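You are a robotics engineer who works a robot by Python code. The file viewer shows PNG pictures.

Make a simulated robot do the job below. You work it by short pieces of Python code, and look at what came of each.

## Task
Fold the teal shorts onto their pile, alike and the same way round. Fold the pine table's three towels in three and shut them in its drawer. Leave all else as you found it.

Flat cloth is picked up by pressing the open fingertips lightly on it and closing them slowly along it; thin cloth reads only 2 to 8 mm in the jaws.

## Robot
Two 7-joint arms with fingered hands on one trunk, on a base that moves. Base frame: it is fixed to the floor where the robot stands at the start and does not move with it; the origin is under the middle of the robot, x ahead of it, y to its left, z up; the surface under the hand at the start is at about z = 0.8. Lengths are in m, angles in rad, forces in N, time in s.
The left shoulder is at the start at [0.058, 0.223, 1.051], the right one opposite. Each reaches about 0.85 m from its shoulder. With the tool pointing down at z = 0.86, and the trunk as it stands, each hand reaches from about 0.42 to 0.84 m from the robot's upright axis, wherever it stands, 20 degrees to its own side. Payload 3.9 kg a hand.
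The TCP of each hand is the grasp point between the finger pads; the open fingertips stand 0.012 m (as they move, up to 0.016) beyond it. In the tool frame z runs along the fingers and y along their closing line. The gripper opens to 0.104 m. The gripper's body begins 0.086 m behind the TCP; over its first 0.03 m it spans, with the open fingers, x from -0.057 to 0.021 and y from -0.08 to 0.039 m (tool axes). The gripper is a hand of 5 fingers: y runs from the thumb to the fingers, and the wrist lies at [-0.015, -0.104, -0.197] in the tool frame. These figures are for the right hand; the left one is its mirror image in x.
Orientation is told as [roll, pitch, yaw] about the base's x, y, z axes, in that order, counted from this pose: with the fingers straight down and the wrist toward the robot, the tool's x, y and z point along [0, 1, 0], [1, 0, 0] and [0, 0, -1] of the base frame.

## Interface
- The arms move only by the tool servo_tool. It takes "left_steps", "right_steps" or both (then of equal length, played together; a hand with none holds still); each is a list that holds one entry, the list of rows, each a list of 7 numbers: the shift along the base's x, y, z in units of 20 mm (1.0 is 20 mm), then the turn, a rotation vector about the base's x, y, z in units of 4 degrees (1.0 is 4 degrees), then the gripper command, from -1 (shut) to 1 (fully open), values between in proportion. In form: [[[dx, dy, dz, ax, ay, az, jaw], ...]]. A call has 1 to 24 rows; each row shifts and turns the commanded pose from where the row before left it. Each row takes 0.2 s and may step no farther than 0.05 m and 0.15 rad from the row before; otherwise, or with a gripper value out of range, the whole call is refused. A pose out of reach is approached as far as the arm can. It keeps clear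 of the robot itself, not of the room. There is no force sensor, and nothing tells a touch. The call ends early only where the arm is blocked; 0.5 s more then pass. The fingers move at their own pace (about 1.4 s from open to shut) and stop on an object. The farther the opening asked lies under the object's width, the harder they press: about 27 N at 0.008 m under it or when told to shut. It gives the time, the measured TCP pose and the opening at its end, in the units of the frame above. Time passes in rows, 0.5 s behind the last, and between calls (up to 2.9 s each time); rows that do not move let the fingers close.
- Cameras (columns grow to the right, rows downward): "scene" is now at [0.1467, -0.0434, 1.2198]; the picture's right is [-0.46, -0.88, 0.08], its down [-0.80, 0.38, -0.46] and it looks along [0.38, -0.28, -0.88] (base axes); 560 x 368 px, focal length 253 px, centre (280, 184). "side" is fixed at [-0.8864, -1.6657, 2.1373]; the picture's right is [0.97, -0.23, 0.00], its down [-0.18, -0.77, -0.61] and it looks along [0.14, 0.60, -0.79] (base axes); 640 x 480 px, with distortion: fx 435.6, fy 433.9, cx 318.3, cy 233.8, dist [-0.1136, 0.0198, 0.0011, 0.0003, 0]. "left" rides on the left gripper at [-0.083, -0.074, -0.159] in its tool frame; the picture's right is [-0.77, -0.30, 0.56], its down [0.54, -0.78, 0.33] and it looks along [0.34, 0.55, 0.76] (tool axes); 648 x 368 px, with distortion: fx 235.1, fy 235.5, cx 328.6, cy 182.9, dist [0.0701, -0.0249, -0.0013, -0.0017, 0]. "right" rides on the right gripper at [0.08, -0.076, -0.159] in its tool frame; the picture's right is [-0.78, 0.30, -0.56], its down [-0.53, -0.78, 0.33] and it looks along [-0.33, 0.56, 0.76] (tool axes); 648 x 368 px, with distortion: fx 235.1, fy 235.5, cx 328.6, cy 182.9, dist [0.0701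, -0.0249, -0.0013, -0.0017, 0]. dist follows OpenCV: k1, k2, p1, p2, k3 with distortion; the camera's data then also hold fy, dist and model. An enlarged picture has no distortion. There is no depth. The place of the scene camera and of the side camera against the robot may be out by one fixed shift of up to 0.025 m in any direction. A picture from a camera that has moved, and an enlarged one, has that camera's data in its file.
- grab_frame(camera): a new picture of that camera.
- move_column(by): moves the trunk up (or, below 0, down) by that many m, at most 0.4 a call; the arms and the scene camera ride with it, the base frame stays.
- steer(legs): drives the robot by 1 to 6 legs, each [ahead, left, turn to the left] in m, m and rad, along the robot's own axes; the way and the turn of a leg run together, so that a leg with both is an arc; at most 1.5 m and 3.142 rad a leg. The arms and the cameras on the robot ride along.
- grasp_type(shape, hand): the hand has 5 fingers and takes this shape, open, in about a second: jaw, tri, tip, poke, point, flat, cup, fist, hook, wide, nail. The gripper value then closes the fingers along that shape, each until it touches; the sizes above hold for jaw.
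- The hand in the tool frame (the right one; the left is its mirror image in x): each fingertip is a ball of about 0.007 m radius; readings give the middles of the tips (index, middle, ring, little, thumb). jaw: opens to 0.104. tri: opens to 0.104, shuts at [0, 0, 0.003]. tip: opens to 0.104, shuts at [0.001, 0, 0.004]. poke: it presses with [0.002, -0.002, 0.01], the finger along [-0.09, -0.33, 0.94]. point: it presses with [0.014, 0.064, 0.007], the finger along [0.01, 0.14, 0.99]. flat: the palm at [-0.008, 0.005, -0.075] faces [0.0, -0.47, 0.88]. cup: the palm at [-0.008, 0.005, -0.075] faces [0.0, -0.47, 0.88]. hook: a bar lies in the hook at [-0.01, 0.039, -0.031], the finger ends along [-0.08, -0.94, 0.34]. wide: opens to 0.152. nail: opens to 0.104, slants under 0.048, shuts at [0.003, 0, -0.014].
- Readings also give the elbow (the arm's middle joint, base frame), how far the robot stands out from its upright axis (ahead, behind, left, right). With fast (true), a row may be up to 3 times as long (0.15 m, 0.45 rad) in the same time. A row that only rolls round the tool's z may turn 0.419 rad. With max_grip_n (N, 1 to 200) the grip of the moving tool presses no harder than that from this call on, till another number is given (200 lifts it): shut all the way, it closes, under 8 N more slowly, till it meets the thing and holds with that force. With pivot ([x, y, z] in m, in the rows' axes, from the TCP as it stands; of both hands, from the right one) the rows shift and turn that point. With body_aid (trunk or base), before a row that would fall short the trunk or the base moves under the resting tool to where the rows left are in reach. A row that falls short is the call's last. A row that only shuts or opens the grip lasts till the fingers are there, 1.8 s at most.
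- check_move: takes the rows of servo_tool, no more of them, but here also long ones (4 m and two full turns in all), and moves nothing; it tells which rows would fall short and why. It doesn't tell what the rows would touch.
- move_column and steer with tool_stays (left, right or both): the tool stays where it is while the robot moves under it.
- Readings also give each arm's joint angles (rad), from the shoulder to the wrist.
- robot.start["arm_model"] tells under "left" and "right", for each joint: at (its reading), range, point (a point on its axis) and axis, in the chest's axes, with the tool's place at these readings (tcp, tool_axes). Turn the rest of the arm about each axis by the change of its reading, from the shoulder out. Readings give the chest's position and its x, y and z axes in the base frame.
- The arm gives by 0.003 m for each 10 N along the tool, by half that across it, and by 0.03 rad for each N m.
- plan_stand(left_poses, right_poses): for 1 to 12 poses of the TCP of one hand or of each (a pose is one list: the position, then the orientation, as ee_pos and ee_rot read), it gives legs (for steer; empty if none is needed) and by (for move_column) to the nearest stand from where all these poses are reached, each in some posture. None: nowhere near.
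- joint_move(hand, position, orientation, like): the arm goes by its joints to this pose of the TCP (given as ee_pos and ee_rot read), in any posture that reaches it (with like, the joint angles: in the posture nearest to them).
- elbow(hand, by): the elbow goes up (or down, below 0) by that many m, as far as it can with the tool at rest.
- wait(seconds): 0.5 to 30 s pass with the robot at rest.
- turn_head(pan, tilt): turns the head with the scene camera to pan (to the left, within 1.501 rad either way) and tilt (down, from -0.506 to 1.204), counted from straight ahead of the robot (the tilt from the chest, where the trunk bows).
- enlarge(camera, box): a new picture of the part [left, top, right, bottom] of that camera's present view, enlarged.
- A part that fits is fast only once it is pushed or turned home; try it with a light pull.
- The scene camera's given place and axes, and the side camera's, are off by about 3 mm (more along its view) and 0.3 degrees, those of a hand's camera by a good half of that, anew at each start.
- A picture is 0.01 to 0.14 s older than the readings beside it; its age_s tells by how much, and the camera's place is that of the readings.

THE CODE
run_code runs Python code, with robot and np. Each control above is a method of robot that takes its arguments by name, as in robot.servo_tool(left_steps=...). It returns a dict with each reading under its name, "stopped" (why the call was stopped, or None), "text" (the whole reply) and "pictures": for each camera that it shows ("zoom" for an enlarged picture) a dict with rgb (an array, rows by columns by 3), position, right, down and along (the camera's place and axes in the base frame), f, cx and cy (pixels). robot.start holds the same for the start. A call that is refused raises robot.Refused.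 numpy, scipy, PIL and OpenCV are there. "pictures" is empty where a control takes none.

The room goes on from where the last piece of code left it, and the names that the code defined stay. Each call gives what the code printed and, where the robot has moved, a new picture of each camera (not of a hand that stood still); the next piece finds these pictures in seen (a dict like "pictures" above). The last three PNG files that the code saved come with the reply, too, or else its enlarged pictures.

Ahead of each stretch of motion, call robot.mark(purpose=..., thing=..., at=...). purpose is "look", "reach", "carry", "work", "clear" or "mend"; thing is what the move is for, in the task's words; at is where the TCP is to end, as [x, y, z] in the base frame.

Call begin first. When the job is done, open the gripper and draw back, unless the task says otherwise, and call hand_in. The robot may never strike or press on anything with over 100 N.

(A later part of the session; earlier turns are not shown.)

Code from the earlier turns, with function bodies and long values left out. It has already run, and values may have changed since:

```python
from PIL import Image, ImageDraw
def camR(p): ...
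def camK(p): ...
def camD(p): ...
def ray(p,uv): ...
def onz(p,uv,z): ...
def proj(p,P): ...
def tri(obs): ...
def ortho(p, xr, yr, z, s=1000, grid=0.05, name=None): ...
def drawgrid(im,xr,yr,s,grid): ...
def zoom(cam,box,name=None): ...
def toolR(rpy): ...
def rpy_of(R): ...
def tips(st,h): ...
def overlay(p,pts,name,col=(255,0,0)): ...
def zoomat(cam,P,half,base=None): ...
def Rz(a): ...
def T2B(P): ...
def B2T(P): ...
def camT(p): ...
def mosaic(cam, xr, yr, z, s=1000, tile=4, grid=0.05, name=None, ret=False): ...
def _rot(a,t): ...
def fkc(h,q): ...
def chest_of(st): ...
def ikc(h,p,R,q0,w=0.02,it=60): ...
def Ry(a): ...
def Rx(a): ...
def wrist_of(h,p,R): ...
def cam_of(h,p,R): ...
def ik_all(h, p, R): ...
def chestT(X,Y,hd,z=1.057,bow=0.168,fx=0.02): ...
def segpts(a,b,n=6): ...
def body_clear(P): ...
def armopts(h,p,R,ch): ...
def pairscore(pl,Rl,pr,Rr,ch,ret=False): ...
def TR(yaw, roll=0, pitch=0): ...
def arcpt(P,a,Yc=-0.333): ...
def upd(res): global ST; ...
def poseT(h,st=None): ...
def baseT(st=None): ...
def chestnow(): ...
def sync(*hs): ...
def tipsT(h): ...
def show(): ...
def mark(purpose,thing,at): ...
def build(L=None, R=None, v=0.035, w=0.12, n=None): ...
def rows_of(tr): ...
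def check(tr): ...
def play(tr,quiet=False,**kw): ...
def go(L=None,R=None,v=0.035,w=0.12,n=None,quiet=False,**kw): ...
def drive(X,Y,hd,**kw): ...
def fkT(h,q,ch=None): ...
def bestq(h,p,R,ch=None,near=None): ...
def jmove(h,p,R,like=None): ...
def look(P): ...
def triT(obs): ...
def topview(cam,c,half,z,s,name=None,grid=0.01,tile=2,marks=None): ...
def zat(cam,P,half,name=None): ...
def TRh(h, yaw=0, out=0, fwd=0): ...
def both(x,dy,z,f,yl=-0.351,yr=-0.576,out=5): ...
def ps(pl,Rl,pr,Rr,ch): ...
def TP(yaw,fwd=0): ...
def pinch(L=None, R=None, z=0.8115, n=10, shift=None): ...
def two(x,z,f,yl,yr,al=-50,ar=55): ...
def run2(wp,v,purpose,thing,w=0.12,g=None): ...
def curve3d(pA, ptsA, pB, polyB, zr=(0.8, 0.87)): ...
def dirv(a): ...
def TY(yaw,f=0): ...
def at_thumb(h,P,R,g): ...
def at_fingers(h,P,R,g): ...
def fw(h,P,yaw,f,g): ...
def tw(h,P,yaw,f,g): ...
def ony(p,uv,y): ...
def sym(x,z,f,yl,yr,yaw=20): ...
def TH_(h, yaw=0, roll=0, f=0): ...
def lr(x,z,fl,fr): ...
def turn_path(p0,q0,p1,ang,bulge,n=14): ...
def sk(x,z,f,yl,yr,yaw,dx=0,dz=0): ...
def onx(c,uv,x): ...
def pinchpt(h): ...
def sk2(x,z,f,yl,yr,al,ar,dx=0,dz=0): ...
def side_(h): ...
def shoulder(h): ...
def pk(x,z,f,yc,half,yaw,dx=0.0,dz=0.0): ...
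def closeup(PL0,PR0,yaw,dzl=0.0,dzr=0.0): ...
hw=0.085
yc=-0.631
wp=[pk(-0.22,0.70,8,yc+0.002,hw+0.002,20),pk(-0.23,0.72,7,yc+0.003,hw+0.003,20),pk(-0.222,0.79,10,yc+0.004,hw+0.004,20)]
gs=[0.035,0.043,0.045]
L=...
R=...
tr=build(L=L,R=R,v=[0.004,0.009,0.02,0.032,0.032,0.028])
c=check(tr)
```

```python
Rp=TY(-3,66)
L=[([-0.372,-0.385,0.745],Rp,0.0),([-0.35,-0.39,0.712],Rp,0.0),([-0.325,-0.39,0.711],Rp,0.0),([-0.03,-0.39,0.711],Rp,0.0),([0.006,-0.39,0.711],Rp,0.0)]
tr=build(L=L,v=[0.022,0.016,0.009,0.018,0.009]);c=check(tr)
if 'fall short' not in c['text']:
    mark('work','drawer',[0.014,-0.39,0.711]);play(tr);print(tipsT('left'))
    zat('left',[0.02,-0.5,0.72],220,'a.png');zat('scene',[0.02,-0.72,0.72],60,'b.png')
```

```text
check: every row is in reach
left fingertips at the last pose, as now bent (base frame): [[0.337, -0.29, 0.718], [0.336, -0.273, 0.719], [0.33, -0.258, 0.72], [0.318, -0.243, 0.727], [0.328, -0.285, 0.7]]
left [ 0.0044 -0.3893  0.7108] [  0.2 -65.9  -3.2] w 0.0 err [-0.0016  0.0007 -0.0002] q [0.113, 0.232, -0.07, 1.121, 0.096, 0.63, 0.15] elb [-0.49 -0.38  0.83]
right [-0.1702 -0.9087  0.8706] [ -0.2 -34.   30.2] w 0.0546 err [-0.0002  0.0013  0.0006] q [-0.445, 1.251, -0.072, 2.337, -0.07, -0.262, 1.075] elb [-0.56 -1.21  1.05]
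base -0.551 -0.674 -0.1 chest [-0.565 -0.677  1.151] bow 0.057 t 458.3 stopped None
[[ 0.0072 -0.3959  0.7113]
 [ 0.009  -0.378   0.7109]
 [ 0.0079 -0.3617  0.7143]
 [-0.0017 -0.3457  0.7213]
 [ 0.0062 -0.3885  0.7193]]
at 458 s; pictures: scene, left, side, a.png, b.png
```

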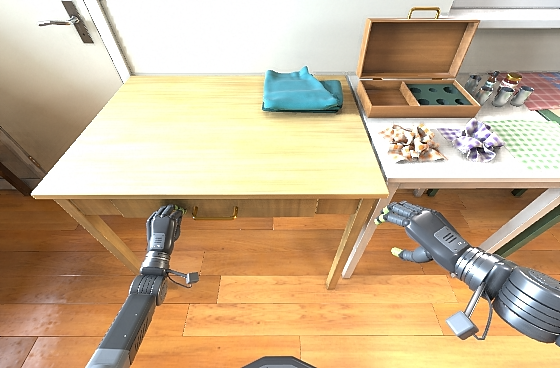

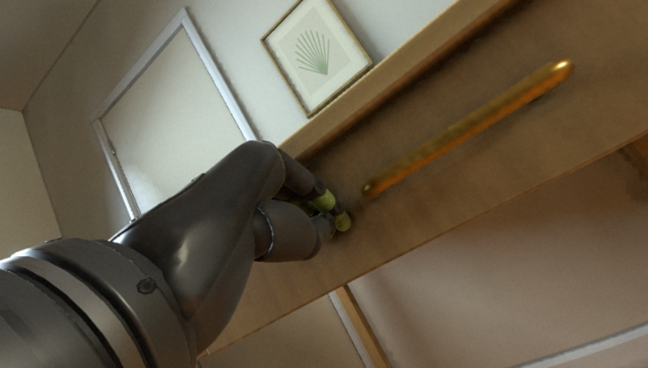

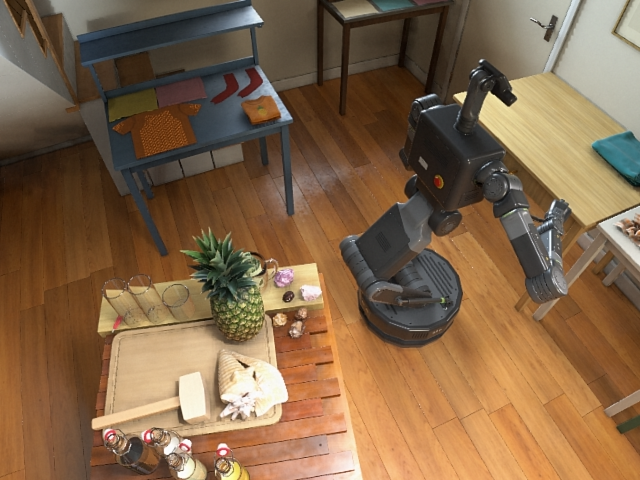

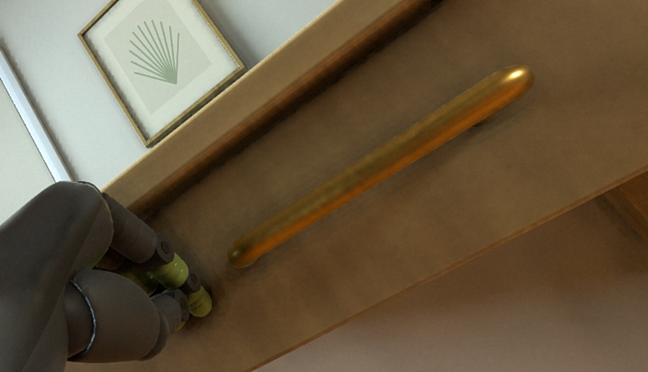

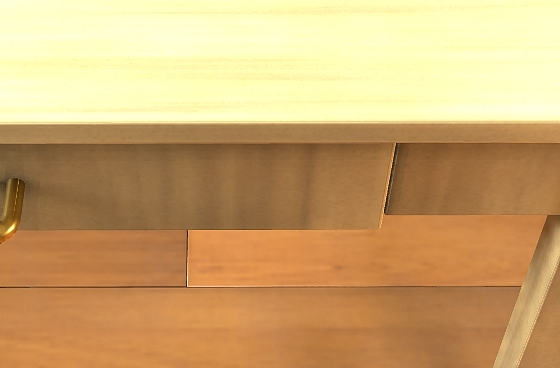

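```python
go(L=[([0.0195,-0.39,0.711],Rp,0.0)],n=3);print(tipsT('left'));zat('scene',[0.02,-0.72,0.72],60,'b.png');zat('scene',[0.02,-0.2,0.72],60,'a.png')
```

```text
left [ 0.0166 -0.3893  0.7108] [  0.2 -66.   -3.2] w 0.0 err [-0.0029  0.0007 -0.0002] q [0.157, 0.23, -0.079, 1.068, 0.093, 0.641, 0.155] elb [-0.47 -0.38  0.83]
right [-0.1706 -0.9089  0.8708] [ -0.2 -34.1  30.2] w 0.0546 err [-0.0006  0.0011  0.0008] q [-0.445, 1.251, -0.072, 2.337, -0.07, -0.262, 1.075] elb [-0.56 -1.21  1.05]
base -0.551 -0.674 -0.1 chest [-0.566 -0.677  1.151] bow 0.057 t 459.3 stopped None
[[ 0.0194 -0.3959  0.7113]
 [ 0.0201 -0.3788  0.711 ]
 [ 0.0201 -0.3616  0.7143]
 [ 0.0105 -0.3456  0.7213]
 [ 0.0184 -0.3885  0.7193]]
at 459 s; pictures: scene, left, side, b.png, a.png
```

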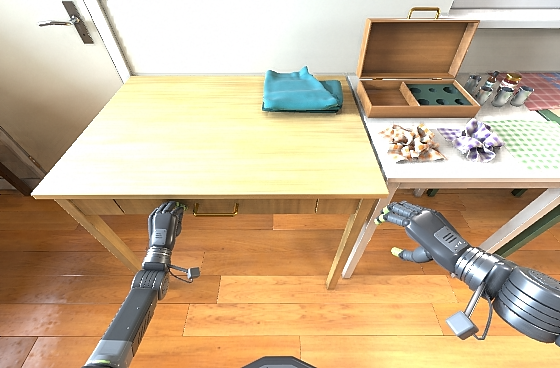

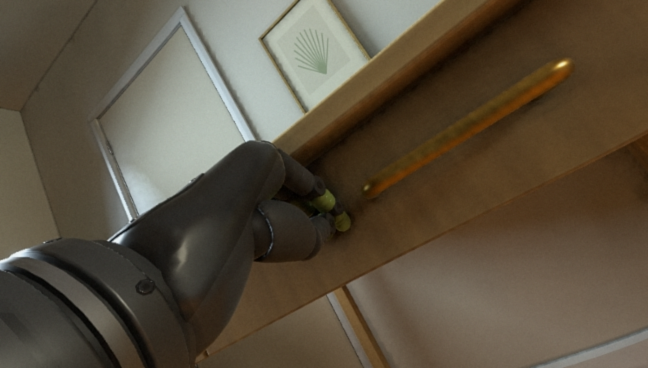

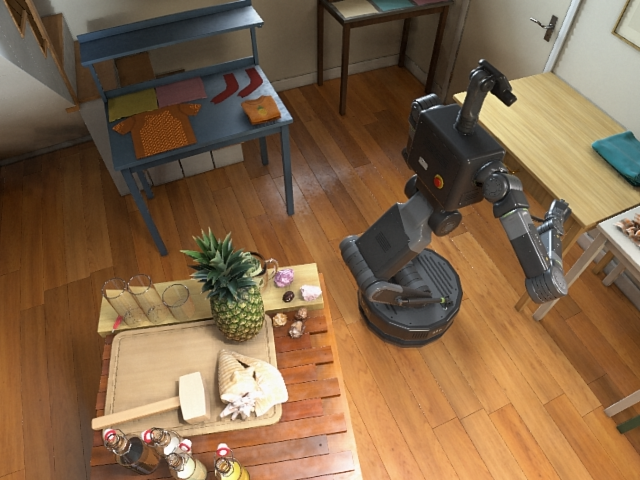

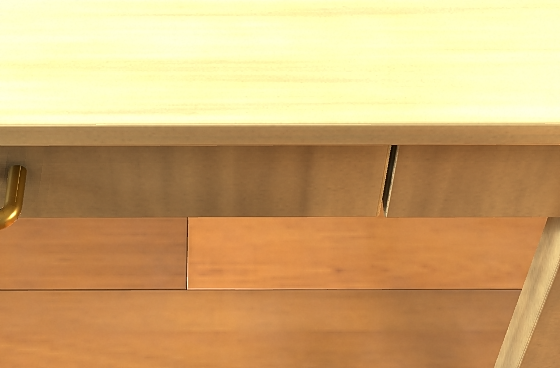

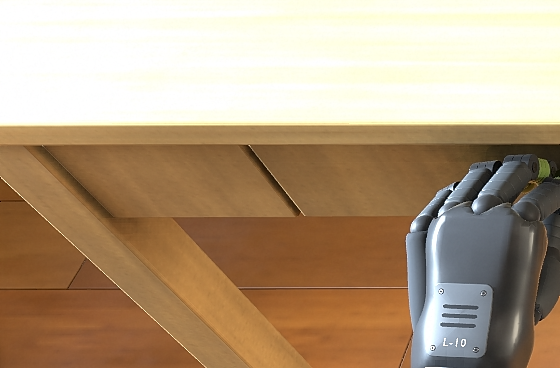

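```python
L=[([-0.03,-0.39,0.712],Rp,0.004),([-0.12,-0.39,0.735],TY(-8,60),0.05),([-0.19,-0.40,0.79],TY(-15,50),0.10)]
R=[(None,None,0.06),(None,None,0.08),(None,None,0.10)]
tr=build(L=L,R=R,v=[0.02,0.03,0.03]);c=check(tr)
if 'fall short' not in c['text']:
    mark('clear','drawer',L[-1][0]);play(tr)
    zat('side',[0.5,-0.78,0.84],45,'a.png');mosaic('scene',(0.3,0.72),(-1.0,-0.55),0.85,s=1800,tile=4,name='b.png')
    s0=robot.start['pictures']['side']['rgb'];s1=robot.grab_frame(camera='side')['pictures']['side']['rgb'];Image.fromarray(np.hstack([s0,s1])).save('c.png')
```

```text
check: every row is in reach
left fingertips at the last pose, as now bent (base frame): [[0.141, -0.337, 0.789], [0.142, -0.319, 0.789], [0.143, -0.303, 0.793], [0.137, -0.286, 0.803], [0.142, -0.329, 0.798]]
right fingertips at the last pose, as now bent (base frame): [[0.268, -0.803, 0.887], [0.279, -0.816, 0.887], [0.289, -0.83, 0.89], [0.294, -0.844, 0.901], [0.227, -0.846, 0.848]]
left [-0.1903 -0.3992  0.7902] [ -0.2 -50.1 -15. ] w 0.0968 err [-0.0003  0.0008  0.0002] q [-0.621, 0.565, 0.065, 2.056, 0.182, 0.183, 0.3] elb [-0.68 -0.28  0.92]
right [-0.1703 -0.9086  0.8707] [ -0.3 -34.   30.2] w 0.0968 err [-0.0003  0.0014  0.0007] q [-0.442, 1.253, -0.073, 2.335, -0.068, -0.262, 1.075] elb [-0.56 -1.21  1.05]
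base -0.551 -0.674 -0.1 chest [-0.566 -0.677  1.151] bow 0.057 t 462.1 stopped None
at 462 s; pictures: scene, right, left, side, a.png, b.png, c.png
```

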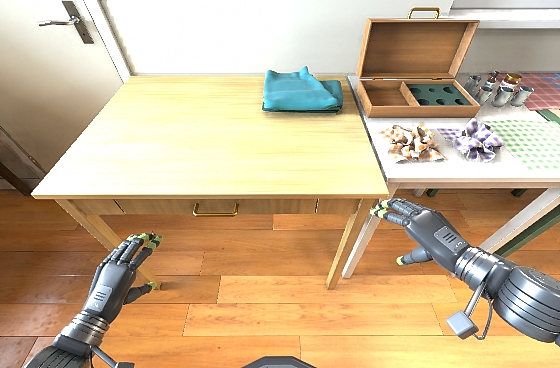

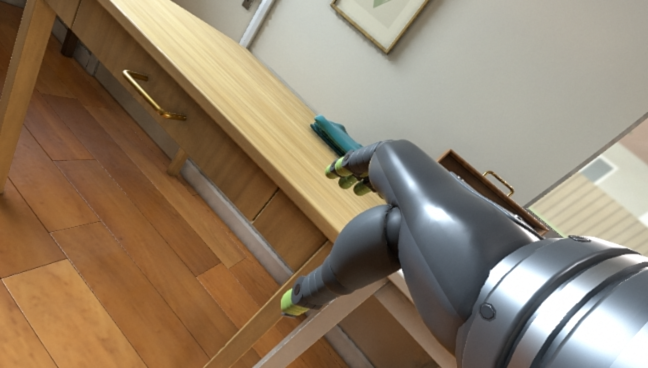

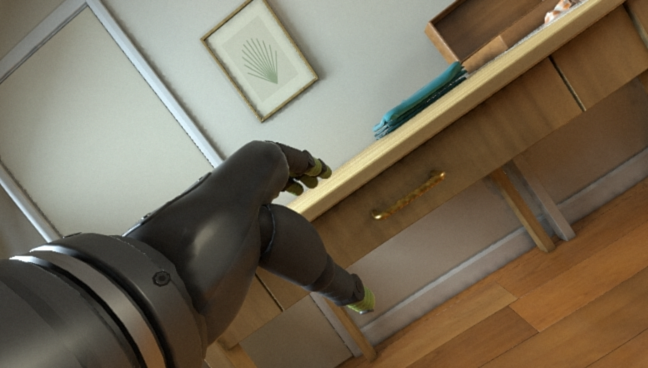

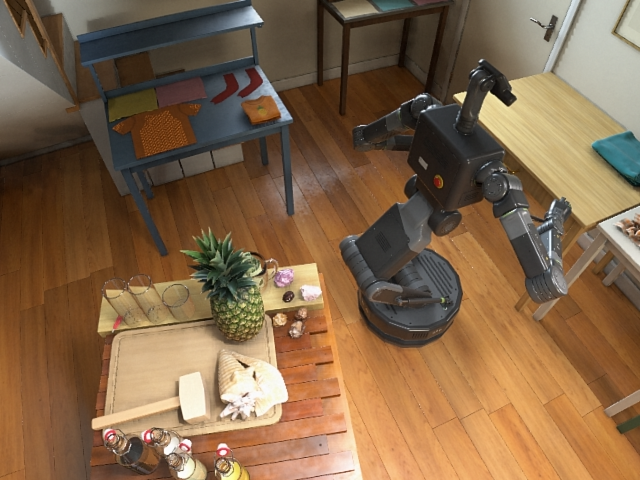

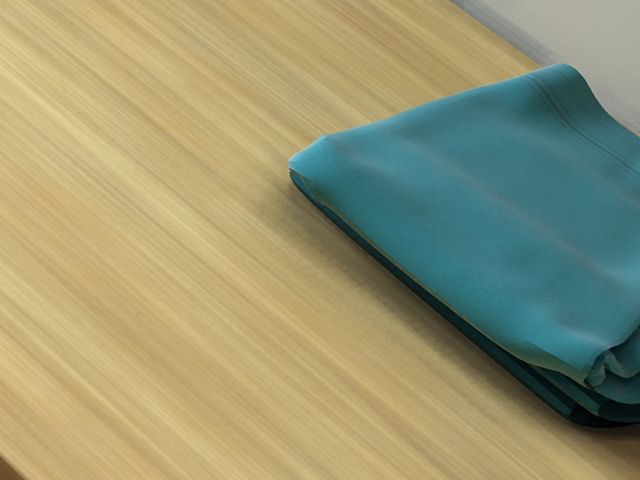

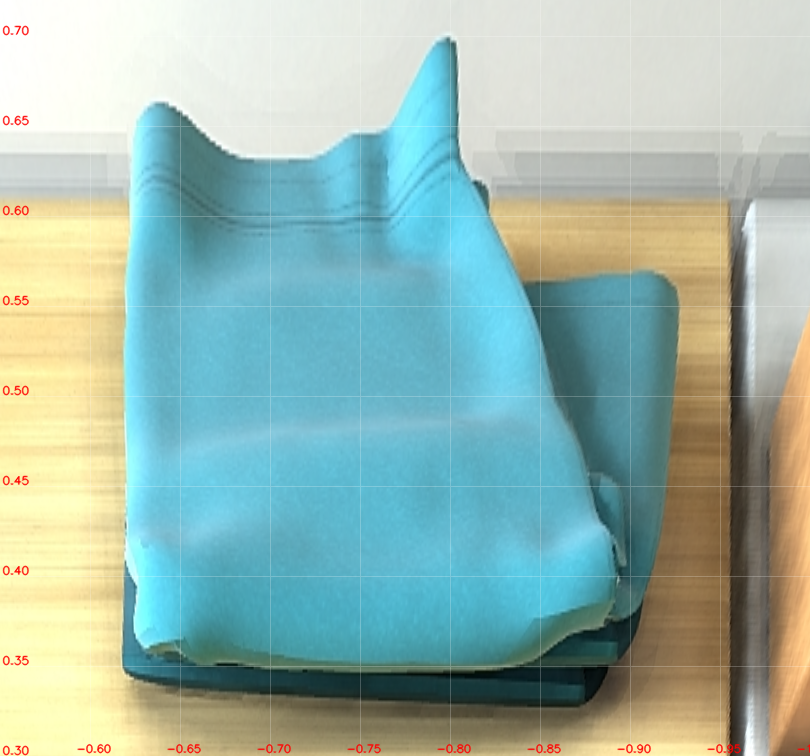

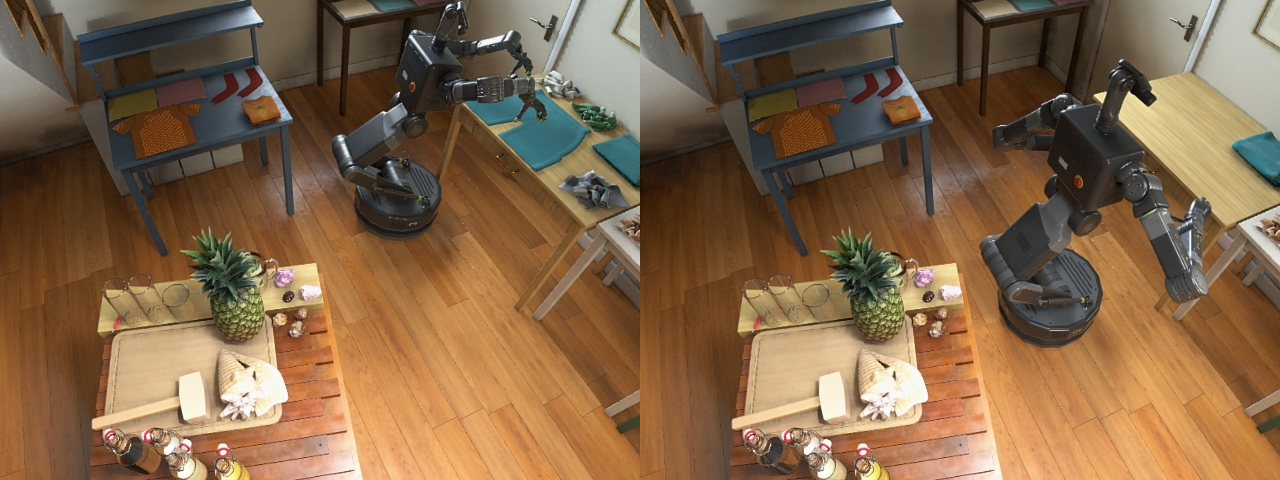

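Request:
hand_in()

```text
Handed in.
```

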